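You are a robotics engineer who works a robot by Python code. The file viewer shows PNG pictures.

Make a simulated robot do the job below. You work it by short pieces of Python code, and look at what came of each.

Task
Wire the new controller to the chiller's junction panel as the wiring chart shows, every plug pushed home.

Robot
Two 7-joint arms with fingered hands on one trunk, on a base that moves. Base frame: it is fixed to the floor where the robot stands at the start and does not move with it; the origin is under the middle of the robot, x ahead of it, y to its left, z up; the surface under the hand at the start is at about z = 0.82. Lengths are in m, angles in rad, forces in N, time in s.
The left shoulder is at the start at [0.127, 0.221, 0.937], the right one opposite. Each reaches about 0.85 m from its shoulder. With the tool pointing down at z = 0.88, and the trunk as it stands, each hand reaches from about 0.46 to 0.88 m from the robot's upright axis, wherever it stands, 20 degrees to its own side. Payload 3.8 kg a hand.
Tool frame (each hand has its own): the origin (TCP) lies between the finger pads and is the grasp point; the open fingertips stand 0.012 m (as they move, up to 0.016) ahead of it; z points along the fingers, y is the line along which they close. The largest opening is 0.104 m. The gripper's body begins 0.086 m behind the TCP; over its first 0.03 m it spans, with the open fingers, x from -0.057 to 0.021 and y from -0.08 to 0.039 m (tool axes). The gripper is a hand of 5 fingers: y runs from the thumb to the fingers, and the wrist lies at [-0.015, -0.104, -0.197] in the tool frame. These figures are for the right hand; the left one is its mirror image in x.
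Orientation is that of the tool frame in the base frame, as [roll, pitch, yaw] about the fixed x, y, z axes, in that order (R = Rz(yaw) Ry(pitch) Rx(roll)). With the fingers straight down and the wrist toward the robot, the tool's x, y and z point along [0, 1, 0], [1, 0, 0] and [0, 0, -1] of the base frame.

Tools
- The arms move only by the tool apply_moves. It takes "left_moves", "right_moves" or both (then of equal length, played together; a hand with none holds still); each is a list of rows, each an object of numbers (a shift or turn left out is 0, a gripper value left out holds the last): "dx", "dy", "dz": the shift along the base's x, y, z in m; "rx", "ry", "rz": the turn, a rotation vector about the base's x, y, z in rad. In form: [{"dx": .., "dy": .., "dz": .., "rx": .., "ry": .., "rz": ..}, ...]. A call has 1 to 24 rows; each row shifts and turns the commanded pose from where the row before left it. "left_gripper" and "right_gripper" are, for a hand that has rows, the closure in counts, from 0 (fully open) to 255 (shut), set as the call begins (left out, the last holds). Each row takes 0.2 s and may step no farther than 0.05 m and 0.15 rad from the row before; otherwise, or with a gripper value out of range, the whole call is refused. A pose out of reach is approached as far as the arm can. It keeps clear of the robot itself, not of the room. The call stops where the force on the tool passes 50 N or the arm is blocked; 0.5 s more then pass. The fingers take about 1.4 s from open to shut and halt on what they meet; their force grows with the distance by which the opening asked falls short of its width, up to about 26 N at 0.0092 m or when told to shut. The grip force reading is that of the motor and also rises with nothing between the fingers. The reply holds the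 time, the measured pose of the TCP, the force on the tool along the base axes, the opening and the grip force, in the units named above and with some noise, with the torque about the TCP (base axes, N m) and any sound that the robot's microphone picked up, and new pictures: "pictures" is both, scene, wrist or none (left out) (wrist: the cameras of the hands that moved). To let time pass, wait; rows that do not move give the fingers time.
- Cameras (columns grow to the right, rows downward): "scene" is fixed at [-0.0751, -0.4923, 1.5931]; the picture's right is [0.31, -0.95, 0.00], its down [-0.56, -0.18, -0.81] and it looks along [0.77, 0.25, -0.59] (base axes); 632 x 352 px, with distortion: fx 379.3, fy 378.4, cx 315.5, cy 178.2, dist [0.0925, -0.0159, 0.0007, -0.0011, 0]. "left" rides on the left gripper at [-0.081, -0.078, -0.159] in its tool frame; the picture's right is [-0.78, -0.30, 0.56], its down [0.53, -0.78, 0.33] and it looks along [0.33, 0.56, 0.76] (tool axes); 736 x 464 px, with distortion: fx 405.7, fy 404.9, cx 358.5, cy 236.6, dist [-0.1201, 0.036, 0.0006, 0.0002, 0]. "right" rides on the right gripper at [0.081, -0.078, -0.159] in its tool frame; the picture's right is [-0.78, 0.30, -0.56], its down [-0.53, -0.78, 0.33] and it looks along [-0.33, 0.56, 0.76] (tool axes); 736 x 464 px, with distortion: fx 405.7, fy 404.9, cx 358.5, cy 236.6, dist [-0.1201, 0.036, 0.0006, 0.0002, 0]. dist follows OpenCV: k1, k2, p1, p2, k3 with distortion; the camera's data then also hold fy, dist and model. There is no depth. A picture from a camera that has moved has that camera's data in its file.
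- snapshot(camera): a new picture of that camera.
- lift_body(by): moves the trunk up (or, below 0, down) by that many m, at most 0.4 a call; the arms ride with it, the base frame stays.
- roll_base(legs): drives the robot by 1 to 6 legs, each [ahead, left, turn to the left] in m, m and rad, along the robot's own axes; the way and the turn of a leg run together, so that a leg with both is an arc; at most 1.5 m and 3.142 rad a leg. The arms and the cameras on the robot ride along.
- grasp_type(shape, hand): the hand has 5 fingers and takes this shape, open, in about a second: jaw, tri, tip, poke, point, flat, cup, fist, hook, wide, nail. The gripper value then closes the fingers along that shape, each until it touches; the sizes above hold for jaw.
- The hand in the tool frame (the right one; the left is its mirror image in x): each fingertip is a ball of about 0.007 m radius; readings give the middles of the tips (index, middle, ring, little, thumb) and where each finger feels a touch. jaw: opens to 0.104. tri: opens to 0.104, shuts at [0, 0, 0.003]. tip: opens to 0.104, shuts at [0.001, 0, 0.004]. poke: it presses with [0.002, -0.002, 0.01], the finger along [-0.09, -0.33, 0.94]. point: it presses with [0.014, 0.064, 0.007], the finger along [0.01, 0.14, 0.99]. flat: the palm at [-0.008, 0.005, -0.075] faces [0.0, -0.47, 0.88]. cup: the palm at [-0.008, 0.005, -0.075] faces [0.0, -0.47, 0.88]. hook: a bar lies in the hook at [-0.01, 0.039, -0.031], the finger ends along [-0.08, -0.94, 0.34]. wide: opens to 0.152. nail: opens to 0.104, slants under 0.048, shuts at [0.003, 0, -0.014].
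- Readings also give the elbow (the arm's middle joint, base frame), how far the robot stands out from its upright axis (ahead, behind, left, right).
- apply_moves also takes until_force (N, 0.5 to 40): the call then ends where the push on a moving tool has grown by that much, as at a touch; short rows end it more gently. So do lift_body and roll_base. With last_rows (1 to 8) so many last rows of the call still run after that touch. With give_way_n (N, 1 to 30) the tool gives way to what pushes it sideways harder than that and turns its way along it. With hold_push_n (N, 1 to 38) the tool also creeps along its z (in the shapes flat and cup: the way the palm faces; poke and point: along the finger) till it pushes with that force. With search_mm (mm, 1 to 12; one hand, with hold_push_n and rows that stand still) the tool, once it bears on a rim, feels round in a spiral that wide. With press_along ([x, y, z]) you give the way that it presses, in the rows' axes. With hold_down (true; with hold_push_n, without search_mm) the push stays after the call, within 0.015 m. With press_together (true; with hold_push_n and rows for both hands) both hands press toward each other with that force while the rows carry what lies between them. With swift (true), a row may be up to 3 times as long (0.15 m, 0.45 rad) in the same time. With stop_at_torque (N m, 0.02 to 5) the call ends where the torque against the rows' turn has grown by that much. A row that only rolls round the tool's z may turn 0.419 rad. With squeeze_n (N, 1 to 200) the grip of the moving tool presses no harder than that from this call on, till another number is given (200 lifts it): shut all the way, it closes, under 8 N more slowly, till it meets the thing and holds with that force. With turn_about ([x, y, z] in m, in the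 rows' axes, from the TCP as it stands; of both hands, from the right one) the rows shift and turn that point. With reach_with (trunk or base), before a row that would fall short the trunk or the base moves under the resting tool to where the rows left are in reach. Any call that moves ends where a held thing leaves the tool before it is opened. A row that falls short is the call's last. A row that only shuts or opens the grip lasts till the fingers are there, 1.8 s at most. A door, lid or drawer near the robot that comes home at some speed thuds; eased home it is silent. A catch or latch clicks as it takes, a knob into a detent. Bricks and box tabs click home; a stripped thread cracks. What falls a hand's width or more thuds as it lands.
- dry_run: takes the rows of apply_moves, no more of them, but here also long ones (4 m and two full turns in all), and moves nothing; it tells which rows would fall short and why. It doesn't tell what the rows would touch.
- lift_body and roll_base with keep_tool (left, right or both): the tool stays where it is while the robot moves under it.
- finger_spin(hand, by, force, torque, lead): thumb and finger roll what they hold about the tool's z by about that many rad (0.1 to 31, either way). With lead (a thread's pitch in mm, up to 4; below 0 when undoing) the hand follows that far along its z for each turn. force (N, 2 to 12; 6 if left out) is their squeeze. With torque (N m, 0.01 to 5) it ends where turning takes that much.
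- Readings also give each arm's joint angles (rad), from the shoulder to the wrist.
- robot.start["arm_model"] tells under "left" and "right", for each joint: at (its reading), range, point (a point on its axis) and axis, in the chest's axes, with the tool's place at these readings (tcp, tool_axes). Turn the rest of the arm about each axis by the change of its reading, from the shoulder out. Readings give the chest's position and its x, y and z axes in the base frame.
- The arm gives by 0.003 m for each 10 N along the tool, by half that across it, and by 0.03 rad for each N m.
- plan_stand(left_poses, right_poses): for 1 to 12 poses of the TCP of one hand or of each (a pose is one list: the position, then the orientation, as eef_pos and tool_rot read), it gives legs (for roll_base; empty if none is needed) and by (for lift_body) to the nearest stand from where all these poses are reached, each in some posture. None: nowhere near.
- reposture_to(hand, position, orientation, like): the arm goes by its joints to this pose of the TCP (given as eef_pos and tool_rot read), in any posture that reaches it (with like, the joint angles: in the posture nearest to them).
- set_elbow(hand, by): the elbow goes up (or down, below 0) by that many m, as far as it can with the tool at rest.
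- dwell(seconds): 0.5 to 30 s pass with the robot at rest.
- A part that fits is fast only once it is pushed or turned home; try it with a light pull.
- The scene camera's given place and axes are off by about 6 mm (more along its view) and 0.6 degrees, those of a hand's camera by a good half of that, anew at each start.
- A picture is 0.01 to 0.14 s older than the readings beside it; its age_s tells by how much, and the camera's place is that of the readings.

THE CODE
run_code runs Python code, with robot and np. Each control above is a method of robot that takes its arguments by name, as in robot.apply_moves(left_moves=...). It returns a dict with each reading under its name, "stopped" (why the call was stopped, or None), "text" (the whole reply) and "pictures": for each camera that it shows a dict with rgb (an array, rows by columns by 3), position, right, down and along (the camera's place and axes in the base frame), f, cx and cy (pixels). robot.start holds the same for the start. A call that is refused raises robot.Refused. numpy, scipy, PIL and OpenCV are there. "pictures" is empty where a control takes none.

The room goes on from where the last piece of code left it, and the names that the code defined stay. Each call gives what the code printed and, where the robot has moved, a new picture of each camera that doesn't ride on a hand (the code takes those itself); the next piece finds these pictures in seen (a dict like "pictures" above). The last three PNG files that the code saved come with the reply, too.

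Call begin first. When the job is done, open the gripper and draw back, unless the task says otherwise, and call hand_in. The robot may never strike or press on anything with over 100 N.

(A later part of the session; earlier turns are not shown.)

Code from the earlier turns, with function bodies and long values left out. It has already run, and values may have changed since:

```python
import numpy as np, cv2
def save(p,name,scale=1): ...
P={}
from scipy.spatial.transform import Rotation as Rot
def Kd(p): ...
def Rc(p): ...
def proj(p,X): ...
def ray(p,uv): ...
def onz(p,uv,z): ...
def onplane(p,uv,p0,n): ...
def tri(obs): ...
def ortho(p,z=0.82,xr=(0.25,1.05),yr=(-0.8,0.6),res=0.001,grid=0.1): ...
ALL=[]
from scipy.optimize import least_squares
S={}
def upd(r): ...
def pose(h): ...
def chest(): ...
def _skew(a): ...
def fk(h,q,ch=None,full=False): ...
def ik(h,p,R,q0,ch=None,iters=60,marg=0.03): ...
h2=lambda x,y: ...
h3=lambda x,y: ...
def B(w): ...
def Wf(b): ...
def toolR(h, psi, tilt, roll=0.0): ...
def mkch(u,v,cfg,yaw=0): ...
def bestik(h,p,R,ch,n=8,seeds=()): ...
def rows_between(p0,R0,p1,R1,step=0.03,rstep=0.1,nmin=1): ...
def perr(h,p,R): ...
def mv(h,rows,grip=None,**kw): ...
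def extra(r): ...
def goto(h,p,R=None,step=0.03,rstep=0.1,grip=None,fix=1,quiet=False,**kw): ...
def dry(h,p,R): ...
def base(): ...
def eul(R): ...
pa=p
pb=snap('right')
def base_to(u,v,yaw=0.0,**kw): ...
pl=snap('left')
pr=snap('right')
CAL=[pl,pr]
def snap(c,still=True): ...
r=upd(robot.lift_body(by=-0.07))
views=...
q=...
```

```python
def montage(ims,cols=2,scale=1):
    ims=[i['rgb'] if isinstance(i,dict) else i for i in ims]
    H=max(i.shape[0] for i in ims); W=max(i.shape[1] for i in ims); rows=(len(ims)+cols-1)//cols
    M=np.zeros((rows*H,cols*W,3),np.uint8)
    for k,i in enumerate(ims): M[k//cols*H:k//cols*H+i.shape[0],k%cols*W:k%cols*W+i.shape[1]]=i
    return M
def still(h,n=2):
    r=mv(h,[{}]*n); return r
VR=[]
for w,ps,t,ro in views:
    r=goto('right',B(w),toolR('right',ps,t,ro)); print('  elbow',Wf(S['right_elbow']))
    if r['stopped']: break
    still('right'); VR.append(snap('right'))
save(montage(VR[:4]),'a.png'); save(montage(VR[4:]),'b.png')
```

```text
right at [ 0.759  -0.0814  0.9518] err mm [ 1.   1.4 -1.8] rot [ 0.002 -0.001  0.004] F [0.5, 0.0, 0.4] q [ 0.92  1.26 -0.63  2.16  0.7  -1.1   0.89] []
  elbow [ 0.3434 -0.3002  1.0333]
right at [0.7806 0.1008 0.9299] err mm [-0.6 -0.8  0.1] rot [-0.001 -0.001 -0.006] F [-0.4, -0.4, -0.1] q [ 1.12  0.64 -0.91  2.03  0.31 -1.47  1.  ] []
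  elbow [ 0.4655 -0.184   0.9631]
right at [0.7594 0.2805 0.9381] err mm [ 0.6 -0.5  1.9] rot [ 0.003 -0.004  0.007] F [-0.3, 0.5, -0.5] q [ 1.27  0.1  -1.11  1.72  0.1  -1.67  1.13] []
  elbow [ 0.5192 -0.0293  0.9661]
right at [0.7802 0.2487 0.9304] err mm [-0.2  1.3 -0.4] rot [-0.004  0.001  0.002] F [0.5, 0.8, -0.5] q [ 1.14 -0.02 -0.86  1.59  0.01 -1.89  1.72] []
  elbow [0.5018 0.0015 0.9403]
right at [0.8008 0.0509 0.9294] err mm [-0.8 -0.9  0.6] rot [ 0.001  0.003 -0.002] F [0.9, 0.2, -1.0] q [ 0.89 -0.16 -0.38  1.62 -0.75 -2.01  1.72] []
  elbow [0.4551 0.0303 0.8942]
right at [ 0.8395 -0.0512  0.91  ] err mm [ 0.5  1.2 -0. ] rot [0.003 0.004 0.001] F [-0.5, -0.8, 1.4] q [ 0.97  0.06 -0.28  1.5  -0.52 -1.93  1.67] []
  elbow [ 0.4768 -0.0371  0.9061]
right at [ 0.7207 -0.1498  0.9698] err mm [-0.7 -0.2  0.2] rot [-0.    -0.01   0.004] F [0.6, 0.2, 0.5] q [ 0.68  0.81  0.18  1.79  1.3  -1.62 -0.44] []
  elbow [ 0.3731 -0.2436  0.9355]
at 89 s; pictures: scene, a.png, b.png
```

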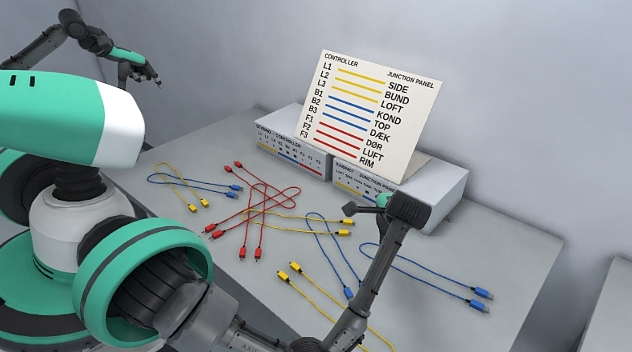

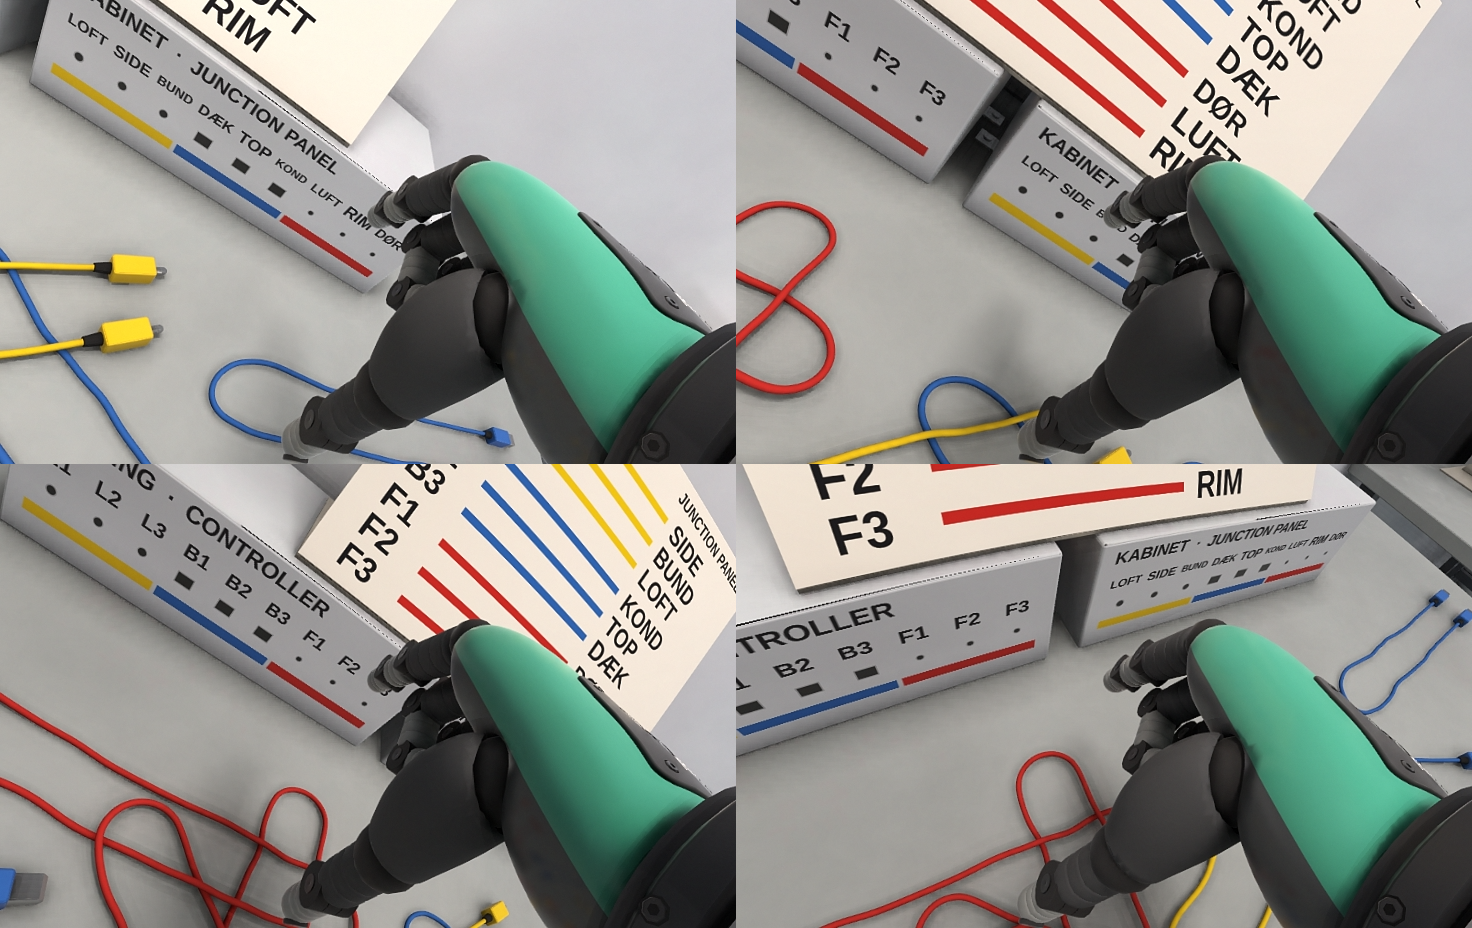

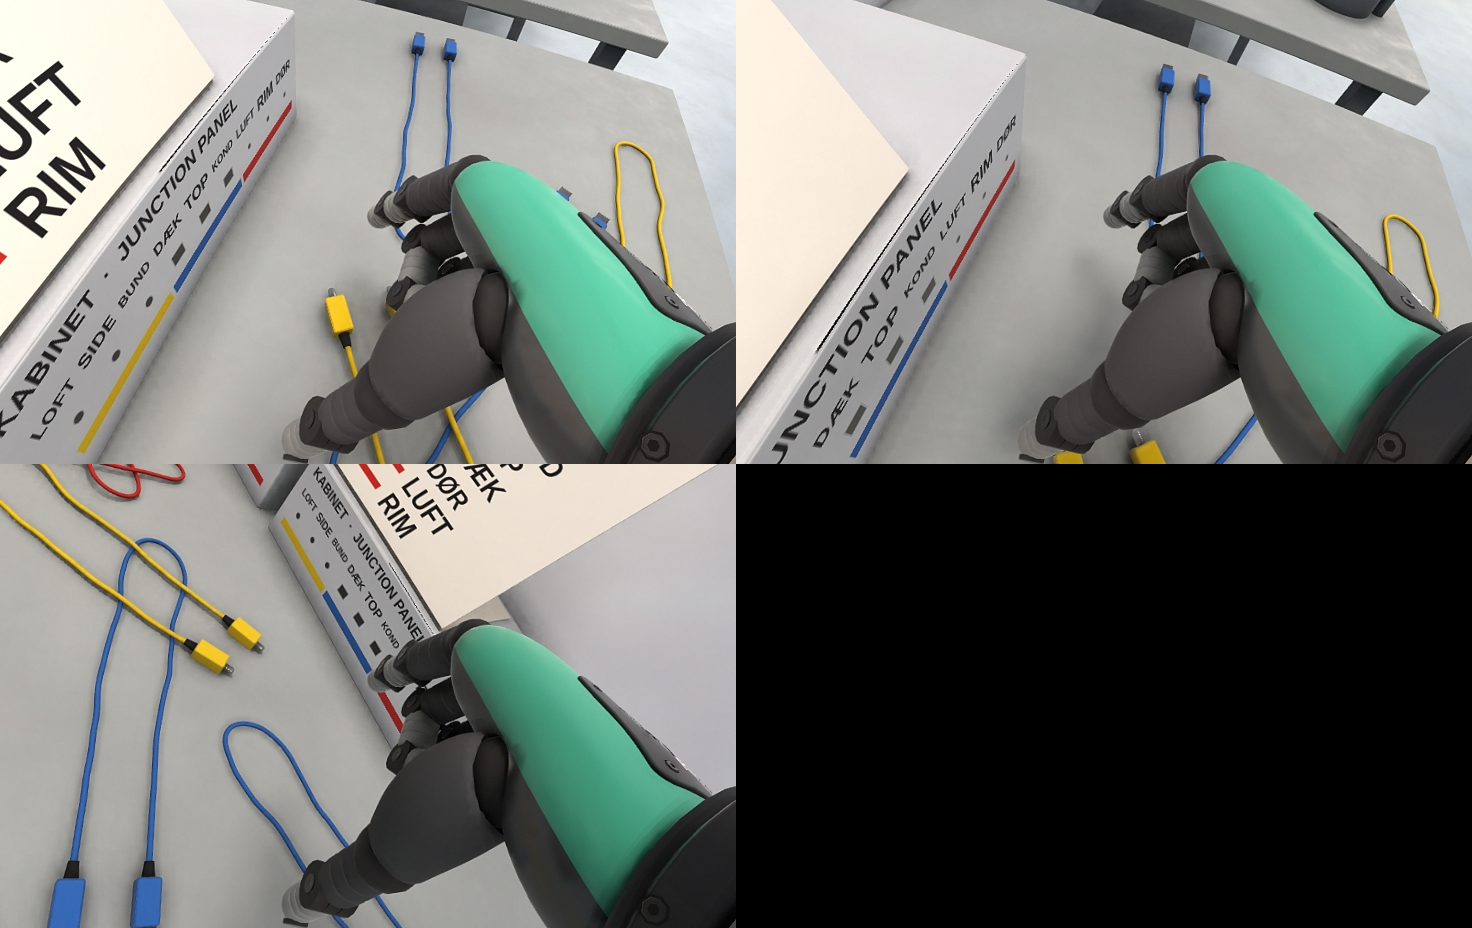

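```python
def elbow_guard(h,zmin=1.0,zto=1.06):
    z=S[h+'_elbow'][2]
    if z<zmin:
        r=upd(robot.set_elbow(hand=h,by=float(zto-z)))
        if S[h+'_elbow'][2]<zmin-0.03: print('  elbow low',np.round(z,3),'->',S[h+'_elbow'][2],extra(r))
def goto(h,p,R=None,step=0.03,rstep=0.1,grip=None,fix=1,quiet=False,guard=True,chunk=8,tol=0.0012,**kw):
    p=np.array(p,float); p0,R0=pose(h)
    if R is None: R=R0
    rows=rows_between(p0,R0,p,R,step,rstep)
    n=len(rows); nch=int(np.ceil(n/chunk)); idx=np.array_split(np.arange(n),nch)
    for ii in idx:
        if guard: elbow_guard(h)
        r=mv(h,[rows[i] for i in ii],grip,**kw)
        if r['stopped']: print('STOP',r['stopped'],Wf(pose(h)[0])); return r
    if guard: elbow_guard(h)
    for k in range(fix):
        dp,dr=perr(h,p,R)
        if np.linalg.norm(dp)<tol and np.linalg.norm(dr)<0.008: break
        if np.linalg.norm(dp)>0.03 or np.linalg.norm(dr)>0.15: break
        r=mv(h,rows_between(*pose(h),p,R),grip,**kw)
    dp,dr=perr(h,p,R)
    if not quiet or np.linalg.norm(dp)>0.003 or np.linalg.norm(dr)>0.02: print(h,'at',Wf(pose(h)[0]),'err mm',np.round(Wf(dp)*1e3,1),'rot',np.round(dr,3),'F',S[h+'_contact_force'],'q',np.round(S[h+'_joint angles'],2),'elb',np.round(Wf(S[h+'_elbow']),2),extra(r))
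    return r
goto('right',B([0.62,-0.25,1.1]),toolR('right',90,0))
r=upd(robot.lift_body(by=0.03)); print(Wf(chest()[0]),S['stands out'],extra(r))
VL=[]
viewsL=[((0.76,0.50,0.96),-90,0,20),((0.78,0.30,0.93),-90,0,20),((0.76,0.10,0.94),-90,0,20),((0.78,0.15,0.93),-45,25,0),((0.80,0.33,0.93),0,30,0),((0.84,0.43,0.91),0,25,0),((0.72,0.5,0.97),-130,0,10)]
for w,ps,t,ro in viewsL:
    r=goto('left',B(w),toolR('left',ps,t,ro))
    if r['stopped']: break
    still('left'); VL.append(snap('left'))
save(montage(VL[:4]),'a.png'); save(montage(VL[4:]),'b.png')
```

```text
right at [ 0.6219 -0.2519  1.0996] err mm [-1.9  1.9  0.4] rot [ 0.     0.003 -0.001] F [-0.8, 0.1, 0.5] q [ 0.82  2.13 -0.35  1.92  2.02 -1.07  0.15] elb [ 0.19 -0.28  1.23] []
[0.2015 0.1911 1.1364] [0.501, 0.387, 0.575, 0.572] []
left at [0.7599 0.4989 0.9613] err mm [ 0.1  1.1 -1.3] rot [ 0.003 -0.002 -0.003] F [-0.1, 0.2, -0.5] q [ 0.87  1.28 -0.69  2.06  0.72 -0.95  0.84] elb [0.32 0.69 1.07] []
left at [0.7808 0.2993 0.9302] err mm [-0.8  0.7 -0.2] rot [ 0.001 -0.002  0.003] F [-0.5, 1.1, -0.3] q [ 1.37  0.78 -1.32  1.97  0.41 -1.25  1.24] elb [0.45 0.6  1.06] []
left at [0.7602 0.101  0.9403] err mm [-0.2 -1.  -0.3] rot [-0.001 -0.001 -0.007] F [-0.1, 0.0, 1.1] q [ 1.44  0.16 -1.4   1.64  0.31 -1.53  1.38] elb [0.52 0.43 1.05] []
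left at [0.7809 0.1507 0.9298] err mm [-0.9 -0.7  0.2] rot [0.002 0.002 0.004] F [0.2, -0.4, -0.5] q [ 1.26  0.14 -1.12  1.56  0.3  -1.75  1.94] elb [0.5  0.43 1.01] []
left at [0.8002 0.33   0.9316] err mm [-0.2  0.  -1.6] rot [0.003 0.003 0.004] F [0.1, -0.4, 0.1] q [ 1.44  0.39 -1.31  1.53  0.52 -2.01  2.59] elb [0.51 0.5  1.06] []
left at [0.839  0.4309 0.9108] err mm [ 1.  -0.9 -0.8] rot [ 0.001  0.008 -0.004] F [-0.4, -0.1, 0.2] q [ 1.44  0.53 -1.29  1.39  0.55 -1.83  2.39] elb [0.49 0.54 1.06] []
left at [0.7185 0.5002 0.9712] err mm [ 1.5 -0.2 -1.2] rot [0.005 0.002 0.003] F [0.5, -0.2, 0.0] q [ 1.48  1.4  -1.26  1.81  1.84 -0.87 -0.41] elb [0.31 0.7  1.12] []
at 130 s; pictures: scene, a.png, b.png
```

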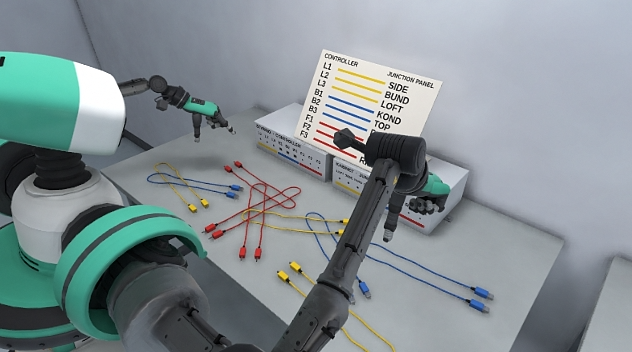

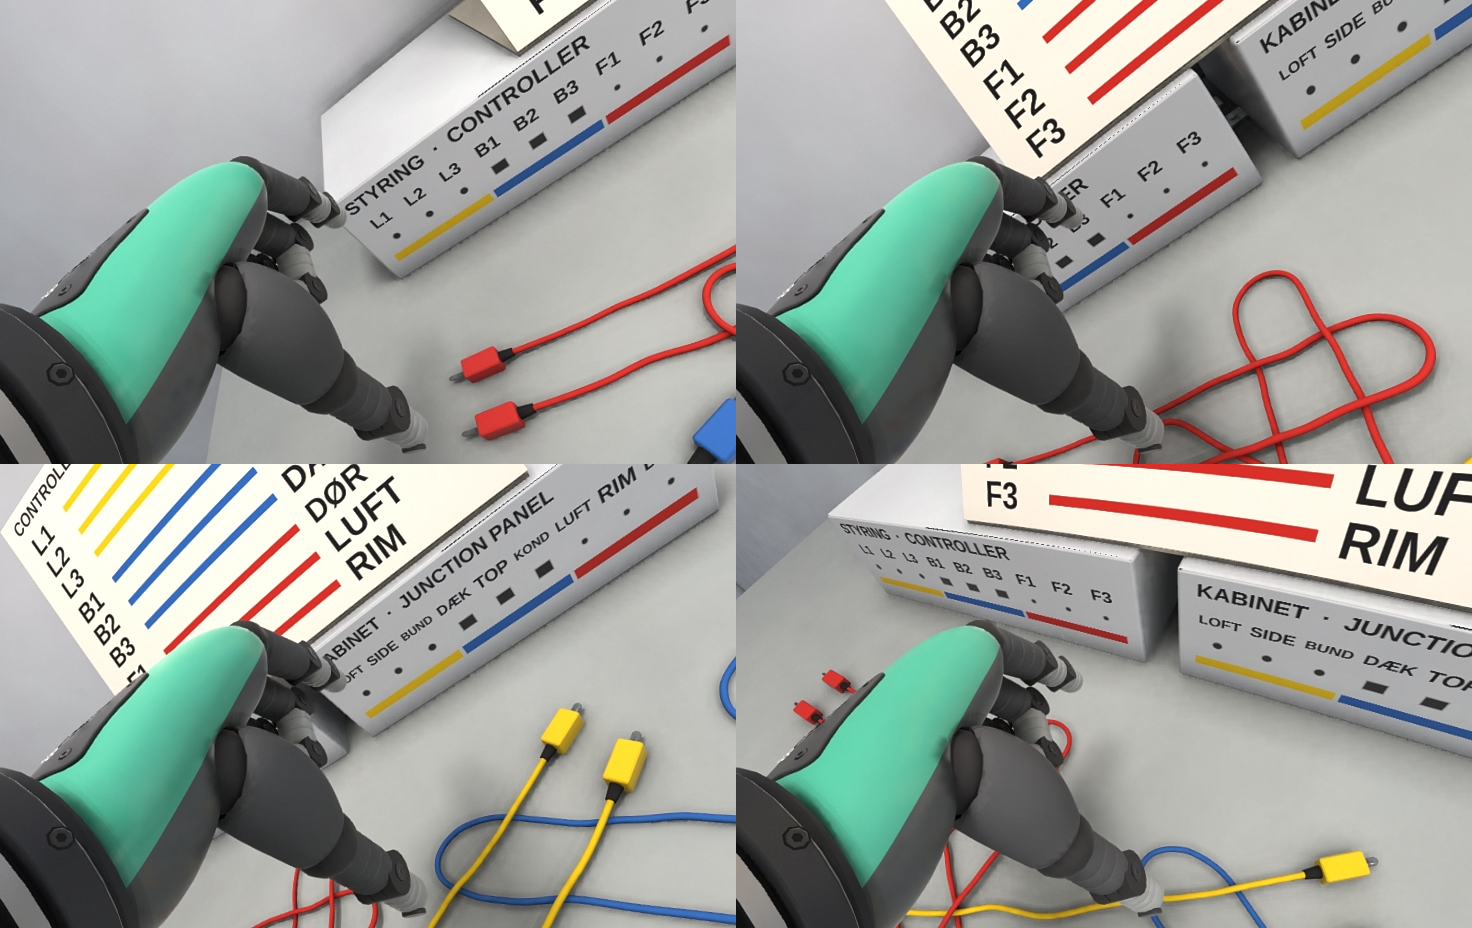

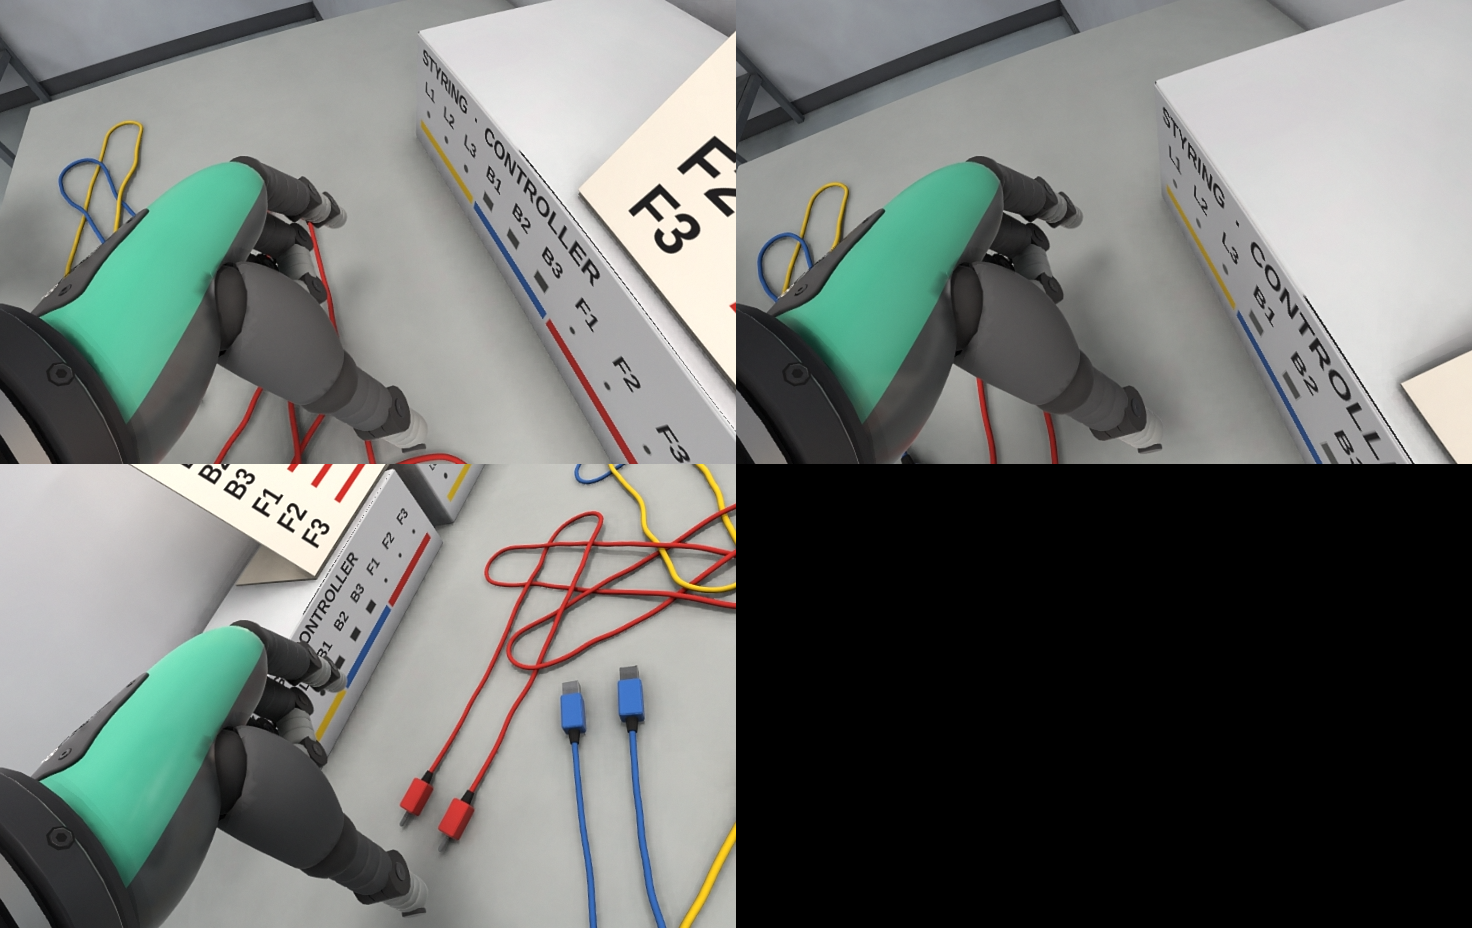

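```python
def seq(pre,i0,pts,off): return {pre+str(i0+k):(x-off[0],y-off[1]) for k,(x,y) in enumerate(pts)}
O=[(0,0),(736,0),(0,464),(736,464)]
obsR=[
seq('J',0,[(78,56),(122,86),(163,113),(203,140),(240,166),(276,189),(311,213),(343,234),(373,254)],O[0]),
{**seq('C',5,[(778,21),(828,56),(875,88),(919,118)],O[1]),**seq('J',0,[(1023,189),(1059,214),(1093,238)],O[1])},
seq('C',0,[(51,489),(98,522),(142,552),(184,580),(224,607),(262,633),(298,659),(332,682),(364,703)],O[2]),
{**seq('C',4,[(810,689),(866,672),(920,657),(970,643),(1017,630)],O[3]),**seq('J',0,[(1119,603),(1154,594),(1185,586),(1214,579),(1241,573),(1264,567),(1287,562),(1307,557),(1325,553)],O[3])},
seq('J',0,[(78,417),(116,355),(149,301),(178,253),(204,213),(228,177),(250,146),(268,118),(284,95)],O[0]),
seq('J',3,[(857,416),(895,348),(928,289),(958,239),(984,196),(1006,158)],O[1]),
seq('J',0,[(298,515),(312,540),(327,565),(343,592),(359,620),(375,648)],O[2])]
obsL=[
seq('C',0,[(397,236),(429,214),(464,190),(500,166),(537,141),(576,114),(617,87),(659,59),(703,29)],O[0]),
{**seq('C',4,[(1064,261),(1096,239),(1130,215),(1166,190),(1204,164)],O[1]),**seq('J',0,[(1310,90),(1355,59),(1402,26)],O[1])},
seq('J',0,[(366,692),(398,670),(432,646),(467,621),(505,595),(544,568),(584,541),(626,511),(670,481)],O[2]),
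{**seq('C',0,[(878,566),(899,571),(922,576),(946,581),(973,587),(1002,594),(1033,601),(1068,609),(1106,618)],O[3]),**seq('J',0,[(1217,645),(1266,658),(1319,672),(1375,687),(1434,704)],O[3])},
seq('C',0,[(428,114),(446,140),(466,168),(489,201),(513,238),(541,281),(572,330),(607,386),(646,450)],O[0]),
seq('C',0,[(1175,184),(1199,224),(1226,270),(1256,323),(1291,384)],O[1]),
seq('C',4,[(355,635),(371,607),(386,580),(400,554),(414,530)],O[2])]
from scipy import ndimage as ndi
def blob(p,uv,rad=18):
    g=p['rgb'].astype(float).max(2); x,y=int(round(uv[0])),int(round(uv[1]))
    x0,y0=max(0,x-rad),max(0,y-rad); w=g[y0:y+rad+1,x0:x+rad+1]
    bg=np.percentile(w,65); cy,cx=y-y0,x-x0
    sub=w[max(0,cy-2):cy+3,max(0,cx-2):cx+3]; fg=sub.min(); iy,ix=np.unravel_index(sub.argmin(),sub.shape); iy+=max(0,cy-2); ix+=max(0,cx-2)
    if bg-fg<20: return None
    lab,n=ndi.label(w<(bg+fg)/2); m=lab==lab[iy,ix]
    if m[0].any() or m[-1].any() or m[:,0].any() or m[:,-1].any(): return None
    m2=ndi.binary_dilation(m); wt=np.clip((bg-w)/(bg-fg)*1.25-0.15,0,1)*m2
    yy,xx=np.mgrid[:w.shape[0],:w.shape[1]]
    return np.array([(wt*xx).sum()/wt.sum()+x0,(wt*yy).sum()/wt.sum()+y0])
OBS=[]
for p,o in zip(VR+VL,obsR+obsL):
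    d={}
    for k,uv in o.items():
        b=blob(p,uv)
        if b is not None and np.linalg.norm(b-uv)<2.5: d[k]=b
    OBS.append((p,d)); print(len(o),len(d),end='; ')
names=[a+str(i) for a in 'CJ' for i in range(9)]
def corr(p,c,n=None):
    R=Rc(p); q=dict(p); R2=R@Rot.from_rotvec(c[3:6]).as_matrix(); pos=p['position']+R@c[:3]
    if n is not None: R2=Rot.from_rotvec(n[3:]).as_matrix()@R2; pos=pos+n[:3]
    q['position']=pos; q['right'],q['down'],q['along']=R2.T; return q
def sockets(x):
    out={}
    for j,a in enumerate('CJ'):
        u,v,z,ang,sp=x[5*j:5*j+5]
        for i in range(9): out[a+str(i)]=B([u+np.sin(ang)*sp*(i-4),v-np.cos(ang)*sp*(i-4),z])
    return out
def res(x,OBS,sp=0.0006,sr=0.002):
    so=sockets(x[12:22]); r=[]
    for k,(p,d) in enumerate(OBS):
        n=x[22+6*k:28+6*k]; q=corr(p,x[:6] if p['cam']=='right' else x[6:12],n)
        r+=list(((proj(q,[so[a] for a in d])-np.array(list(d.values())))/0.3).ravel())
        r+=list(n[:3]/sp)+list(n[3:]/sr)
    r+=list(x[:3]/0.003)+list(x[3:6]/0.006)+list(x[6:9]/0.003)+list(x[9:12]/0.006)
    return np.array(r)
x0=np.r_[np.zeros(12),0.92,0.37,0.87,0,0.035,0.92,0,0.87,0,0.035,np.zeros(6*len(OBS))]
sol=least_squares(res,x0,args=(OBS,),x_scale=0.001,loss='soft_l1'); x=sol.x
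sd=np.sqrt(np.diag(np.linalg.inv(sol.jac.T@sol.jac)))
print('\nrms',np.sqrt(np.mean(sol.fun**2))); print(x[:12].reshape(2,6)*1e3); print(x[12:22].reshape(2,5)); print('sd',sd[:22]*1e3); print(np.round(x[22:].reshape(-1,6)*1e3,1))
```

```text
9 9; 7 7; 9 9; 14 14; 9 9; 6 5; 6 6; 9 9; 8 8; 9 9; 14 14; 9 9; 5 5; 5 5; 
rms 0.32406404259593113
[[ 0.7994  0.4388  2.5854 -3.5326  9.9475 -5.4872]
 [ 0.4538  2.5877 -2.9638  0.225  -3.2321 -1.9971]]
[[ 0.9155  0.3703  0.8709  0.0154  0.0359]
 [ 0.9215 -0.0094  0.8706  0.0154  0.036 ]]
sd [0.9772 0.8563 1.4069 2.0455 1.7497 1.5318 0.9472 0.877  1.4397 1.9954 1.6634 1.5215 0.8401 0.4686 1.6714 1.6997 0.0628 0.8509 0.4739 1.6716 1.7467 0.0655]
[[ 0.   0.1  0.2  0.4 -1.   0.5]
 [ 0.7 -0.   0.2 -0.8 -1.4  0.4]
 [-0.1  0.  -0.1  0.5  0.6  0.2]
 [-0.8  0.5  0.9 -0.6  0.9 -0.2]
 [-0.4 -0.3 -0.3  0.4  0.9 -0.4]
 [ 0.6  0.  -0.7  1.  -1.1  1.1]
 [ 0.1 -0.1 -0.1 -0.5  0.2 -0.7]
 [ 0.6 -0.4 -0.2 -0.9 -0.2  0.4]
 [-0.2  0.4 -0.2  0.7  1.   0.5]
 [-0.7  0.1  0.5 -0.9  0.  -0.5]
 [ 0.1 -0.5 -0.6  0.3  0.1 -0.8]
 [-0.1  0.4  0.1  0.5  0.4  0.3]
 [-0.  -0.3  0.2 -0.2 -0.3 -0.6]
 [ 0.2 -0.   0.1 -0.5 -0.9  0.6]]
at 130 s; pictures: none, as the robot has not moved
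```

```python
CC={'right':x[:6].copy(),'left':x[6:12].copy()}
SOCK=sockets(x[12:22]); xBA=x.copy()
TH=-0.412+0.0154; RW=Rot.from_euler('z',TH).as_matrix()
for k in names: print(k,Wf(SOCK[k]),end=' | ')
VRc=[corr(p,CC['right'],x[22+6*k:28+6*k]) for k,p in enumerate(VR)]
VLc=[corr(p,CC['left'],x[22+6*(k+7):28+6*(k+7)]) for k,p in enumerate(VL)]
def crop(p,uv,r=50,s=4):
    im=p['rgb'] if isinstance(p,dict) else p
    x,y=int(round(uv[0])),int(round(uv[1]))
    pad=cv2.copyMakeBorder(im,300,300,300,300,cv2.BORDER_CONSTANT)
    x=int(np.clip(x,-200,im.shape[1]+200)); y=int(np.clip(y,-200,im.shape[0]+200))
    return cv2.resize(pad[y+300-r:y+300+r,x+300-r:x+300+r],None,fx=s,fy=s,interpolation=cv2.INTER_CUBIC)
save(montage([crop(VR[0],(130,270)),crop(VR[0],(125,335)),crop(VL[2],(625,300)),crop(VL[3],(610,402)),crop(VL[0],(485,365)),crop(VL[0],(495,420)),crop(VL[6],(455,355)),crop(VL[6],(630,235))],4),'a.png')
```

```text
C0 [0.921  0.5    0.8709] | C1 [0.921  0.464  0.8709] | C2 [0.921  0.4281 0.8709] | C3 [0.921  0.3921 0.8709] | C4 [0.921  0.3562 0.8709] | C5 [0.921  0.3202 0.8709] | C6 [0.9211 0.2843 0.8709] | C7 [0.9211 0.2484 0.8709] | C8 [0.9211 0.2124 0.8709] | J0 [0.9212 0.1205 0.8706] | J1 [0.9212 0.0845 0.8706] | J2 [0.9212 0.0485 0.8706] | J3 [0.9212 0.0125 0.8706] | J4 [ 0.9212 -0.0236  0.8706] | J5 [ 0.9212 -0.0596  0.8706] | J6 [ 0.9212 -0.0956  0.8706] | J7 [ 0.9212 -0.1316  0.8706] | J8 [ 0.9212 -0.1677  0.8706] |
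at 130 s; pictures: a.png
```

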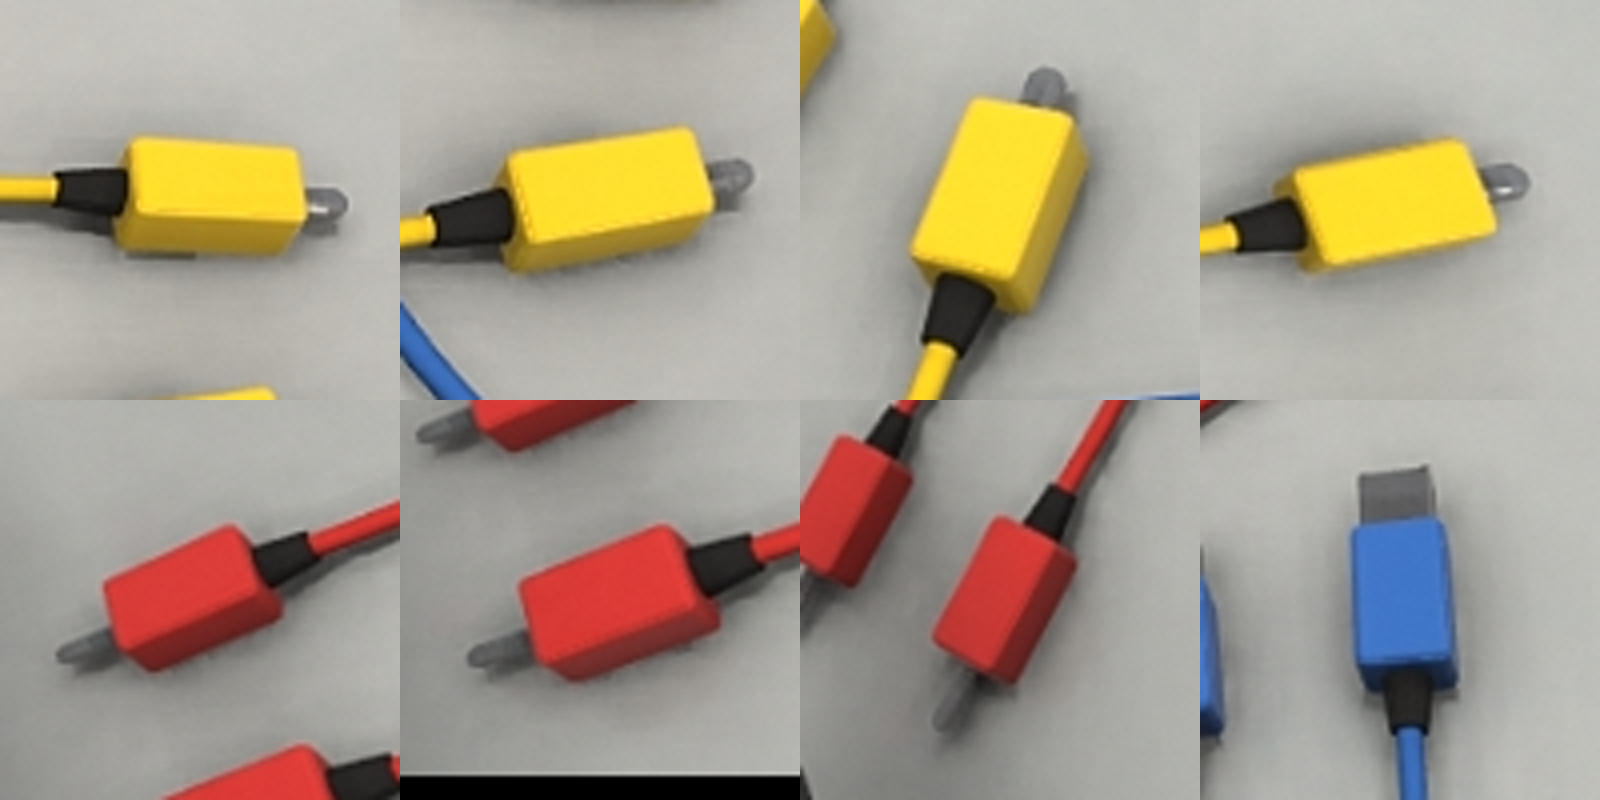

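```python
def satmap(rgb,col):
    f=rgb.astype(np.float32); R,G,Bl=f[...,0],f[...,1],f[...,2]
    if col=='y': return (np.minimum(R,G*1.15)-Bl)/(np.maximum(R,30)+10)
    if col=='r': return (R-np.maximum(G,Bl))/(np.maximum(R,30)+10)
    if col=='b': return (Bl-R)/(np.maximum(Bl,30)+10)
THR={'y':0.40,'r':0.36,'b':0.33}
def plugmask(p,uv,col,r=70,s=3,open_px=0):
    c=crop(p,uv,r,s); m=(satmap(c,col)>THR[col]).astype(np.uint8)
    if open_px: m=cv2.morphologyEx(m,cv2.MORPH_OPEN,cv2.getStructuringElement(cv2.MORPH_ELLIPSE,(open_px*s|1,open_px*s|1)))
    lab,n=ndi.label(m)
    if n==0: return None
    d,idx=ndi.distance_transform_edt(lab==0,return_indices=True); l=lab[idx[0][r*s,r*s],idx[1][r*s,r*s]]
    m=(lab==l).astype(np.uint8); cs,_=cv2.findContours(m,cv2.RETR_EXTERNAL,cv2.CHAIN_APPROX_NONE)
    pts=max(cs,key=len)[:,0,:].astype(float)
    return (pts+0.5)/s-0.5+np.array([int(round(uv[0]))-r,int(round(uv[1]))-r])
DIRS=np.array([[np.cos(a),np.sin(a)] for a in np.linspace(0,2*np.pi,36,endpoint=False)])
SG=np.array([[a,b,c] for a in(-1,1) for b in(-1,1) for c in(-1,1)],float)
RB=0.0015
def boxsup(p,c,R,dims):
    X=c+(SG*(np.array(dims)/2-RB))@R.T; uv=proj(p,X); dist=(X-p['position'])@p['along']
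    return (uv@DIRS.T+(RB*p['f']/dist)[:,None]).max(0)
def yawR(psi,pitch=0,roll=0): return RW@Rot.from_euler('xyz',[roll,pitch,psi]).as_matrix()
def fitdims(col,views,w0,psi0):
    sup=[]
    for p in views:
        uv=proj(p,B(w0))[0]; pts=plugmask(p,uv,col); sup.append((pts@DIRS.T).max(0)+0.15)
    def f(x): return np.concatenate([boxsup(p,B(x[:3]),yawR(x[3]),x[4:7])-s for p,s in zip(views,sup)])
    so=least_squares(f,np.r_[w0,np.radians(psi0),0.027,0.016,0.014],x_scale=[.001]*3+[.03]+[.001]*3,loss='soft_l1',f_scale=0.5)
    print(col,so.x[:3],round(np.degrees(so.x[3]),1),so.x[4:]*1e3,'bottom',round(so.x[2]-so.x[6]/2,4),'rms',np.sqrt(np.mean(so.fun**2)).round(2)); return so.x
w=Wf(onz(VRc[0],(131,269),0.828)[0]); y1=fitdims('y',[VRc[0],VRc[4],VRc[6],VLc[2],VLc[3]],w,-56)
w=Wf(onz(VRc[0],(126,335),0.828)[0]); y2=fitdims('y',[VRc[0],VRc[6],VLc[2]],w,-56)
w=Wf(onz(VLc[0],(482,365),0.828)[0]); r1=fitdims('r',[VLc[0],VLc[6],VLc[3]],w,88)
w=Wf(onz(VLc[0],(497,420),0.828)[0]); r2=fitdims('r',[VLc[0],VLc[6],VLc[3]],w,88)
P0l=corr(P['left'],CC['left']); plc=corr(CAL[0],CC['left']); prc=corr(CAL[1],CC['right'])
w=Wf(onz(VLc[6],(630,235),0.828)[0]); b1=fitdims('b',[VLc[6],P0l,plc],w,-67)
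w=Wf(onz(prc,(150,400),0.828)[0]); b2=fitdims('b',[prc,corr(P['right'],CC['right']) if 0 else corr(ALL[2],CC['right']),VRc[6] if 0 else corr(ALL[4],CC['right'])],w,-116)
```

```text
y [0.8114 0.0005 0.828 ] -57.3 [27.5411 14.4586 13.2822] bottom 0.8213 rms 0.43
y [ 0.7673 -0.0176  0.8281] -49.9 [27.6407 14.4967 13.22  ] bottom 0.8215 rms 0.45
r [0.7933 0.4805 0.8266] 87.8 [27.3979 12.6988 16.1649] bottom 0.8185 rms 1.49
r [0.7509 0.4831 0.8272] 87.2 [27.4811 13.3913 14.9262] bottom 0.8197 rms 0.76
b [0.6648 0.3591 0.8276] -72.1 [28.0184 14.3026 11.2444] bottom 0.822 rms 0.43
b [ 0.6134 -0.1529  0.8269] -117.2 [28.2417 14.3413  9.3804] bottom 0.8222 rms 0.43
at 130 s; pictures: none, as the robot has not moved
```

```python
def csnap(c):
    p=snap(c); return corr(p,CC[c]) if c in CC else p
def tipsB(h):
    p,R=pose(h); return p+np.array(S[h+'_fingertips'])@R.T
goto('left',B([0.55,0.55,1.12]),toolR('left',-90,0))
ims=[]
for g in [150,175,195,215,255]:
    r=mv('right',[{}],g); still('right',3); p=csnap('right'); T=tipsB('right')
    ft=np.array(S['right_fingertips'])
    print(g,S['right_finger_gap'],S['right_finger_force'],ft[0],ft[4],np.linalg.norm(ft[0]-ft[4]).round(4))
    c=crop(p,(340,300),80,3)
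    for i in (0,4):
        uv=proj(p,T[i])[0]; rad=0.007*p['f']/((T[i]-p['position'])@p['along'])
        cv2.circle(c,tuple(np.round((uv-np.array([260,220])+0.5)*3-0.5).astype(int).tolist()),int(rad*3),(255,0,0),1)
    ims.append(c)
save(montage(ims,3),'a.png')
pbc=corr(pb,CC['right'])
print('left wall',Wf(onz(pbc,[h2(930,40),h2(1165,318),h2(905,147),h2(1005,124)],0.0)))
print('table2',Wf(onz(VRc[5],[(1432-736,92),(1100-736,0),(1436-736,145),(1300-736,110)],0.82)))
print('table2',Wf(onz(prc,[h2(935,800),h2(920,925)],0.82)))
```

```text
left at [0.5489 0.55   1.1188] err mm [ 1.1 -0.   1.2] rot [ 0.     0.001 -0.004] F [0.1, -0.3, 1.2] q [ 1.76  1.81 -0.9   2.27  1.72 -1.53  0.51] elb [0.2  0.7  1.14] []
150 0.0423 0.0 [0.     0.0292 0.0039] [-0.001  -0.0289  0.0039] 0.0581
175 0.0322 0.1 [0.0001 0.0231 0.0037] [-0.0003 -0.0237  0.0031] 0.0468
195 0.0213 0.0 [-0.0004  0.0192  0.004 ] [-0.0002 -0.0193  0.003 ] 0.0385
215 0.0159 0.0 [0.0011 0.0154 0.0046] [ 0.0003 -0.0156  0.0032] 0.031
255 0.0001 25.5 [0.0024 0.002  0.0038] [-0.0043 -0.0039  0.003 ] 0.009
left wall [[-0.7578  2.4326  0.    ]
 [ 0.4761  2.5211  0.    ]
 [-0.3567  1.8678  0.    ]
 [-0.3642  2.4686  0.    ]]
table2 [[ 0.4287 -0.6303  0.82  ]
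 [ 0.9452 -0.526   0.82  ]
 [ 0.4596 -0.4856  0.82  ]
 [ 0.6629 -0.4385  0.82  ]]
table2 [[ 0.7887 -0.6058  0.82  ]
 [ 0.6909 -0.6119  0.82  ]]
at 148 s; pictures: scene, a.png
```

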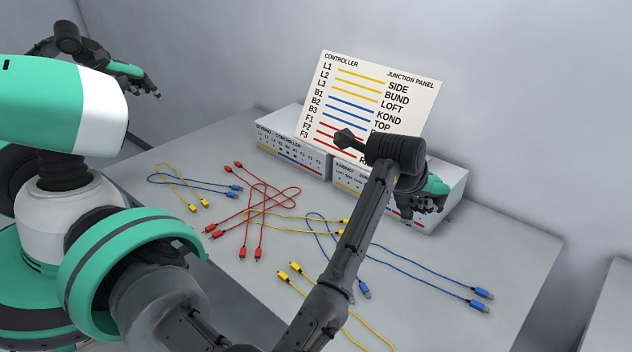

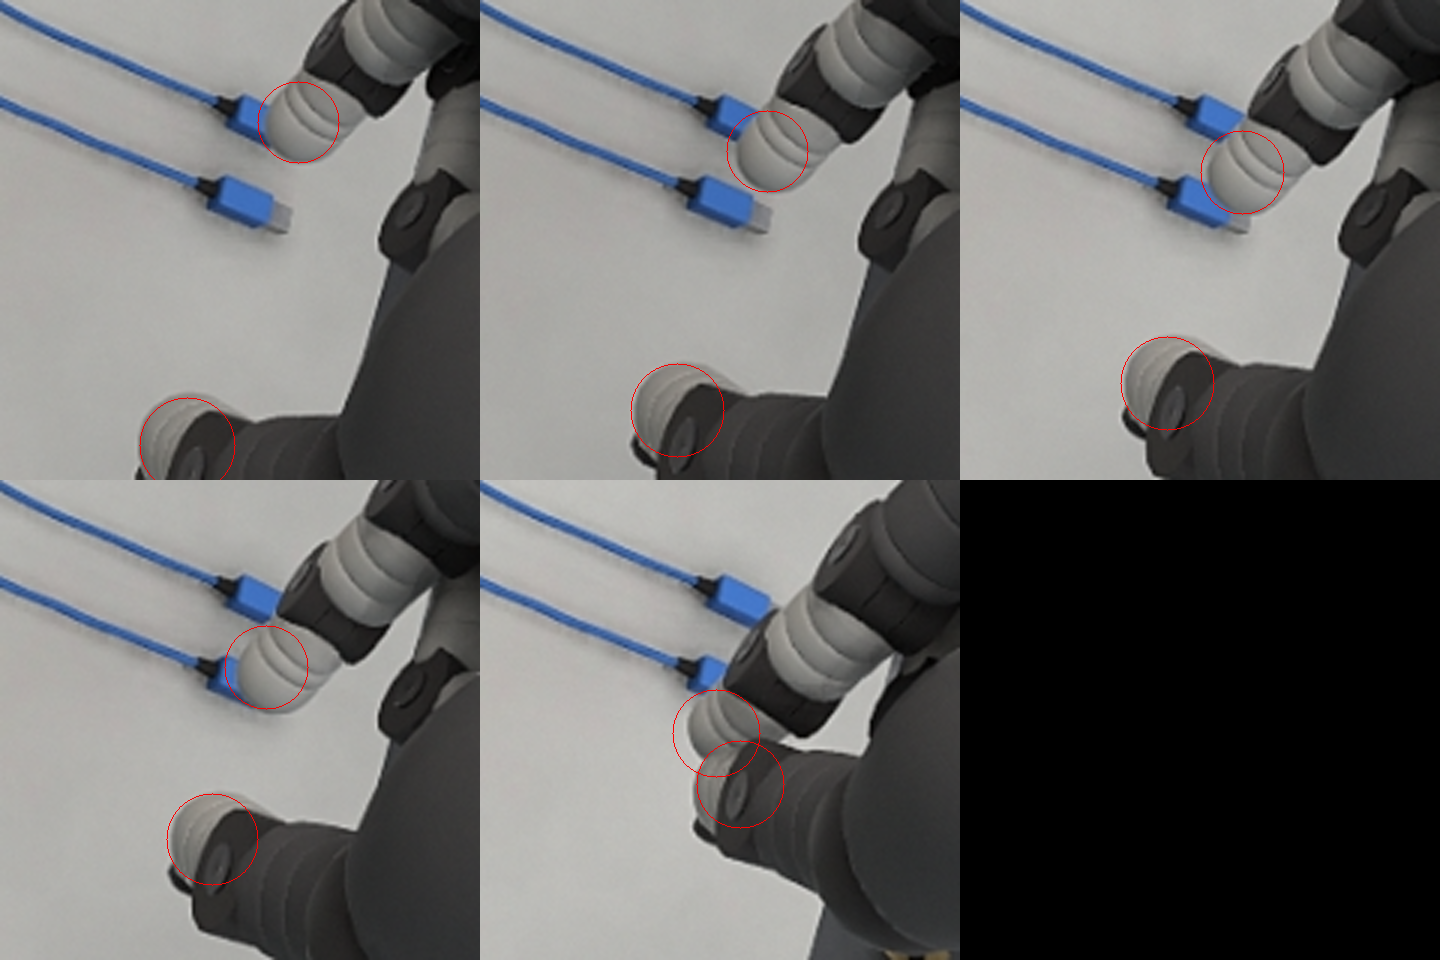

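```python
ZT=0.821
DIM={'y':np.array([0.0277,0.0145,0.0133]),'r':np.array([0.0277,0.0140,0.0135]),'b':np.array([0.028,0.0145,0.011])}
TILT=22
TIPC=np.array([0,0,0.0037])
def adir(psi): return np.array([np.cos(np.radians(psi)),np.sin(np.radians(psi)),0])
def grasp_pose(h,w,psi,back=0.003,zc=None,tilt=None):
    R=toolR(h,psi,TILT if tilt is None else tilt)
    c=np.array([w[0],w[1],ZT+0.008 if zc is None else zc])-adir(psi)*back
    return B(c)-R@TIPC,R
def draw_box(im,p,c,R,dims,org,s,colr=(0,255,0)):
    X=c+(SG*np.array(dims)/2)@R.T; uv=(proj(p,X)-org+0.5)*s-0.5
    for i in range(8):
        for j in range(i):
            if np.abs(SG[i]-SG[j]).sum()==2: cv2.line(im,tuple(np.round(uv[i]).astype(int).tolist()),tuple(np.round(uv[j]).astype(int).tolist()),colr,1,cv2.LINE_AA)
def fit_table(p,col,w0,psi0,dims=None,show=True):
    dims=DIM[col] if dims is None else dims; z=ZT+dims[2]/2
    uv=proj(p,B([w0[0],w0[1],z]))[0]; pts=plugmask(p,uv,col); sup=(pts@DIRS.T).max(0)+0.15
    w=Wf(onz(p,(pts.min(0)+pts.max(0))/2,z)[0])
    f=lambda x: boxsup(p,B([x[0],x[1],z]),yawR(x[2]),dims)-sup
    so=least_squares(f,[w[0],w[1],np.radians(psi0)],x_scale=[.001,.001,.03],loss='soft_l1',f_scale=0.5)
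    w=np.array([so.x[0],so.x[1],z]); psi=np.degrees(so.x[2])
    uv=proj(p,B(w))[0]; im=crop(p,uv,60,4); draw_box(im,p,B(w),yawR(so.x[2]),dims,np.round(uv)-60,4)
    print('plug',col,w,'psi %.1f'%psi,'rms %.2f'%np.sqrt(np.mean(so.fun**2)))
    return w,psi,im
mv('right',[{}],178)
base_to(0.19,0.50)
w,psi=r1[:3].copy(),np.degrees(r1[3])
pg,Rg=grasp_pose('right',w,psi)
goto('right',pg+B(-adir(psi)*0.02)+[0,0,0.045],Rg); still('right')
p=csnap('right'); w,psi,im=fit_table(p,'r',w,psi); save(im,'a.png'); save(p,'b.png',2); pre=p
```

```text
base [ 0.192  0.497 -0.003] None []
right at [0.7917 0.457  0.8767] err mm [ 0.7 -0.8  0.7] rot [-0.005 -0.002  0.002] F [-0.2, -0.4, -0.9] q [ 1.19  0.62 -1.09  1.7   0.78 -1.11  1.16] elb [0.47 0.13 1.01] []
plug r [0.7935 0.4806 0.8277] psi 86.3 rms 0.35
at 164 s; pictures: scene, a.png, b.png
```

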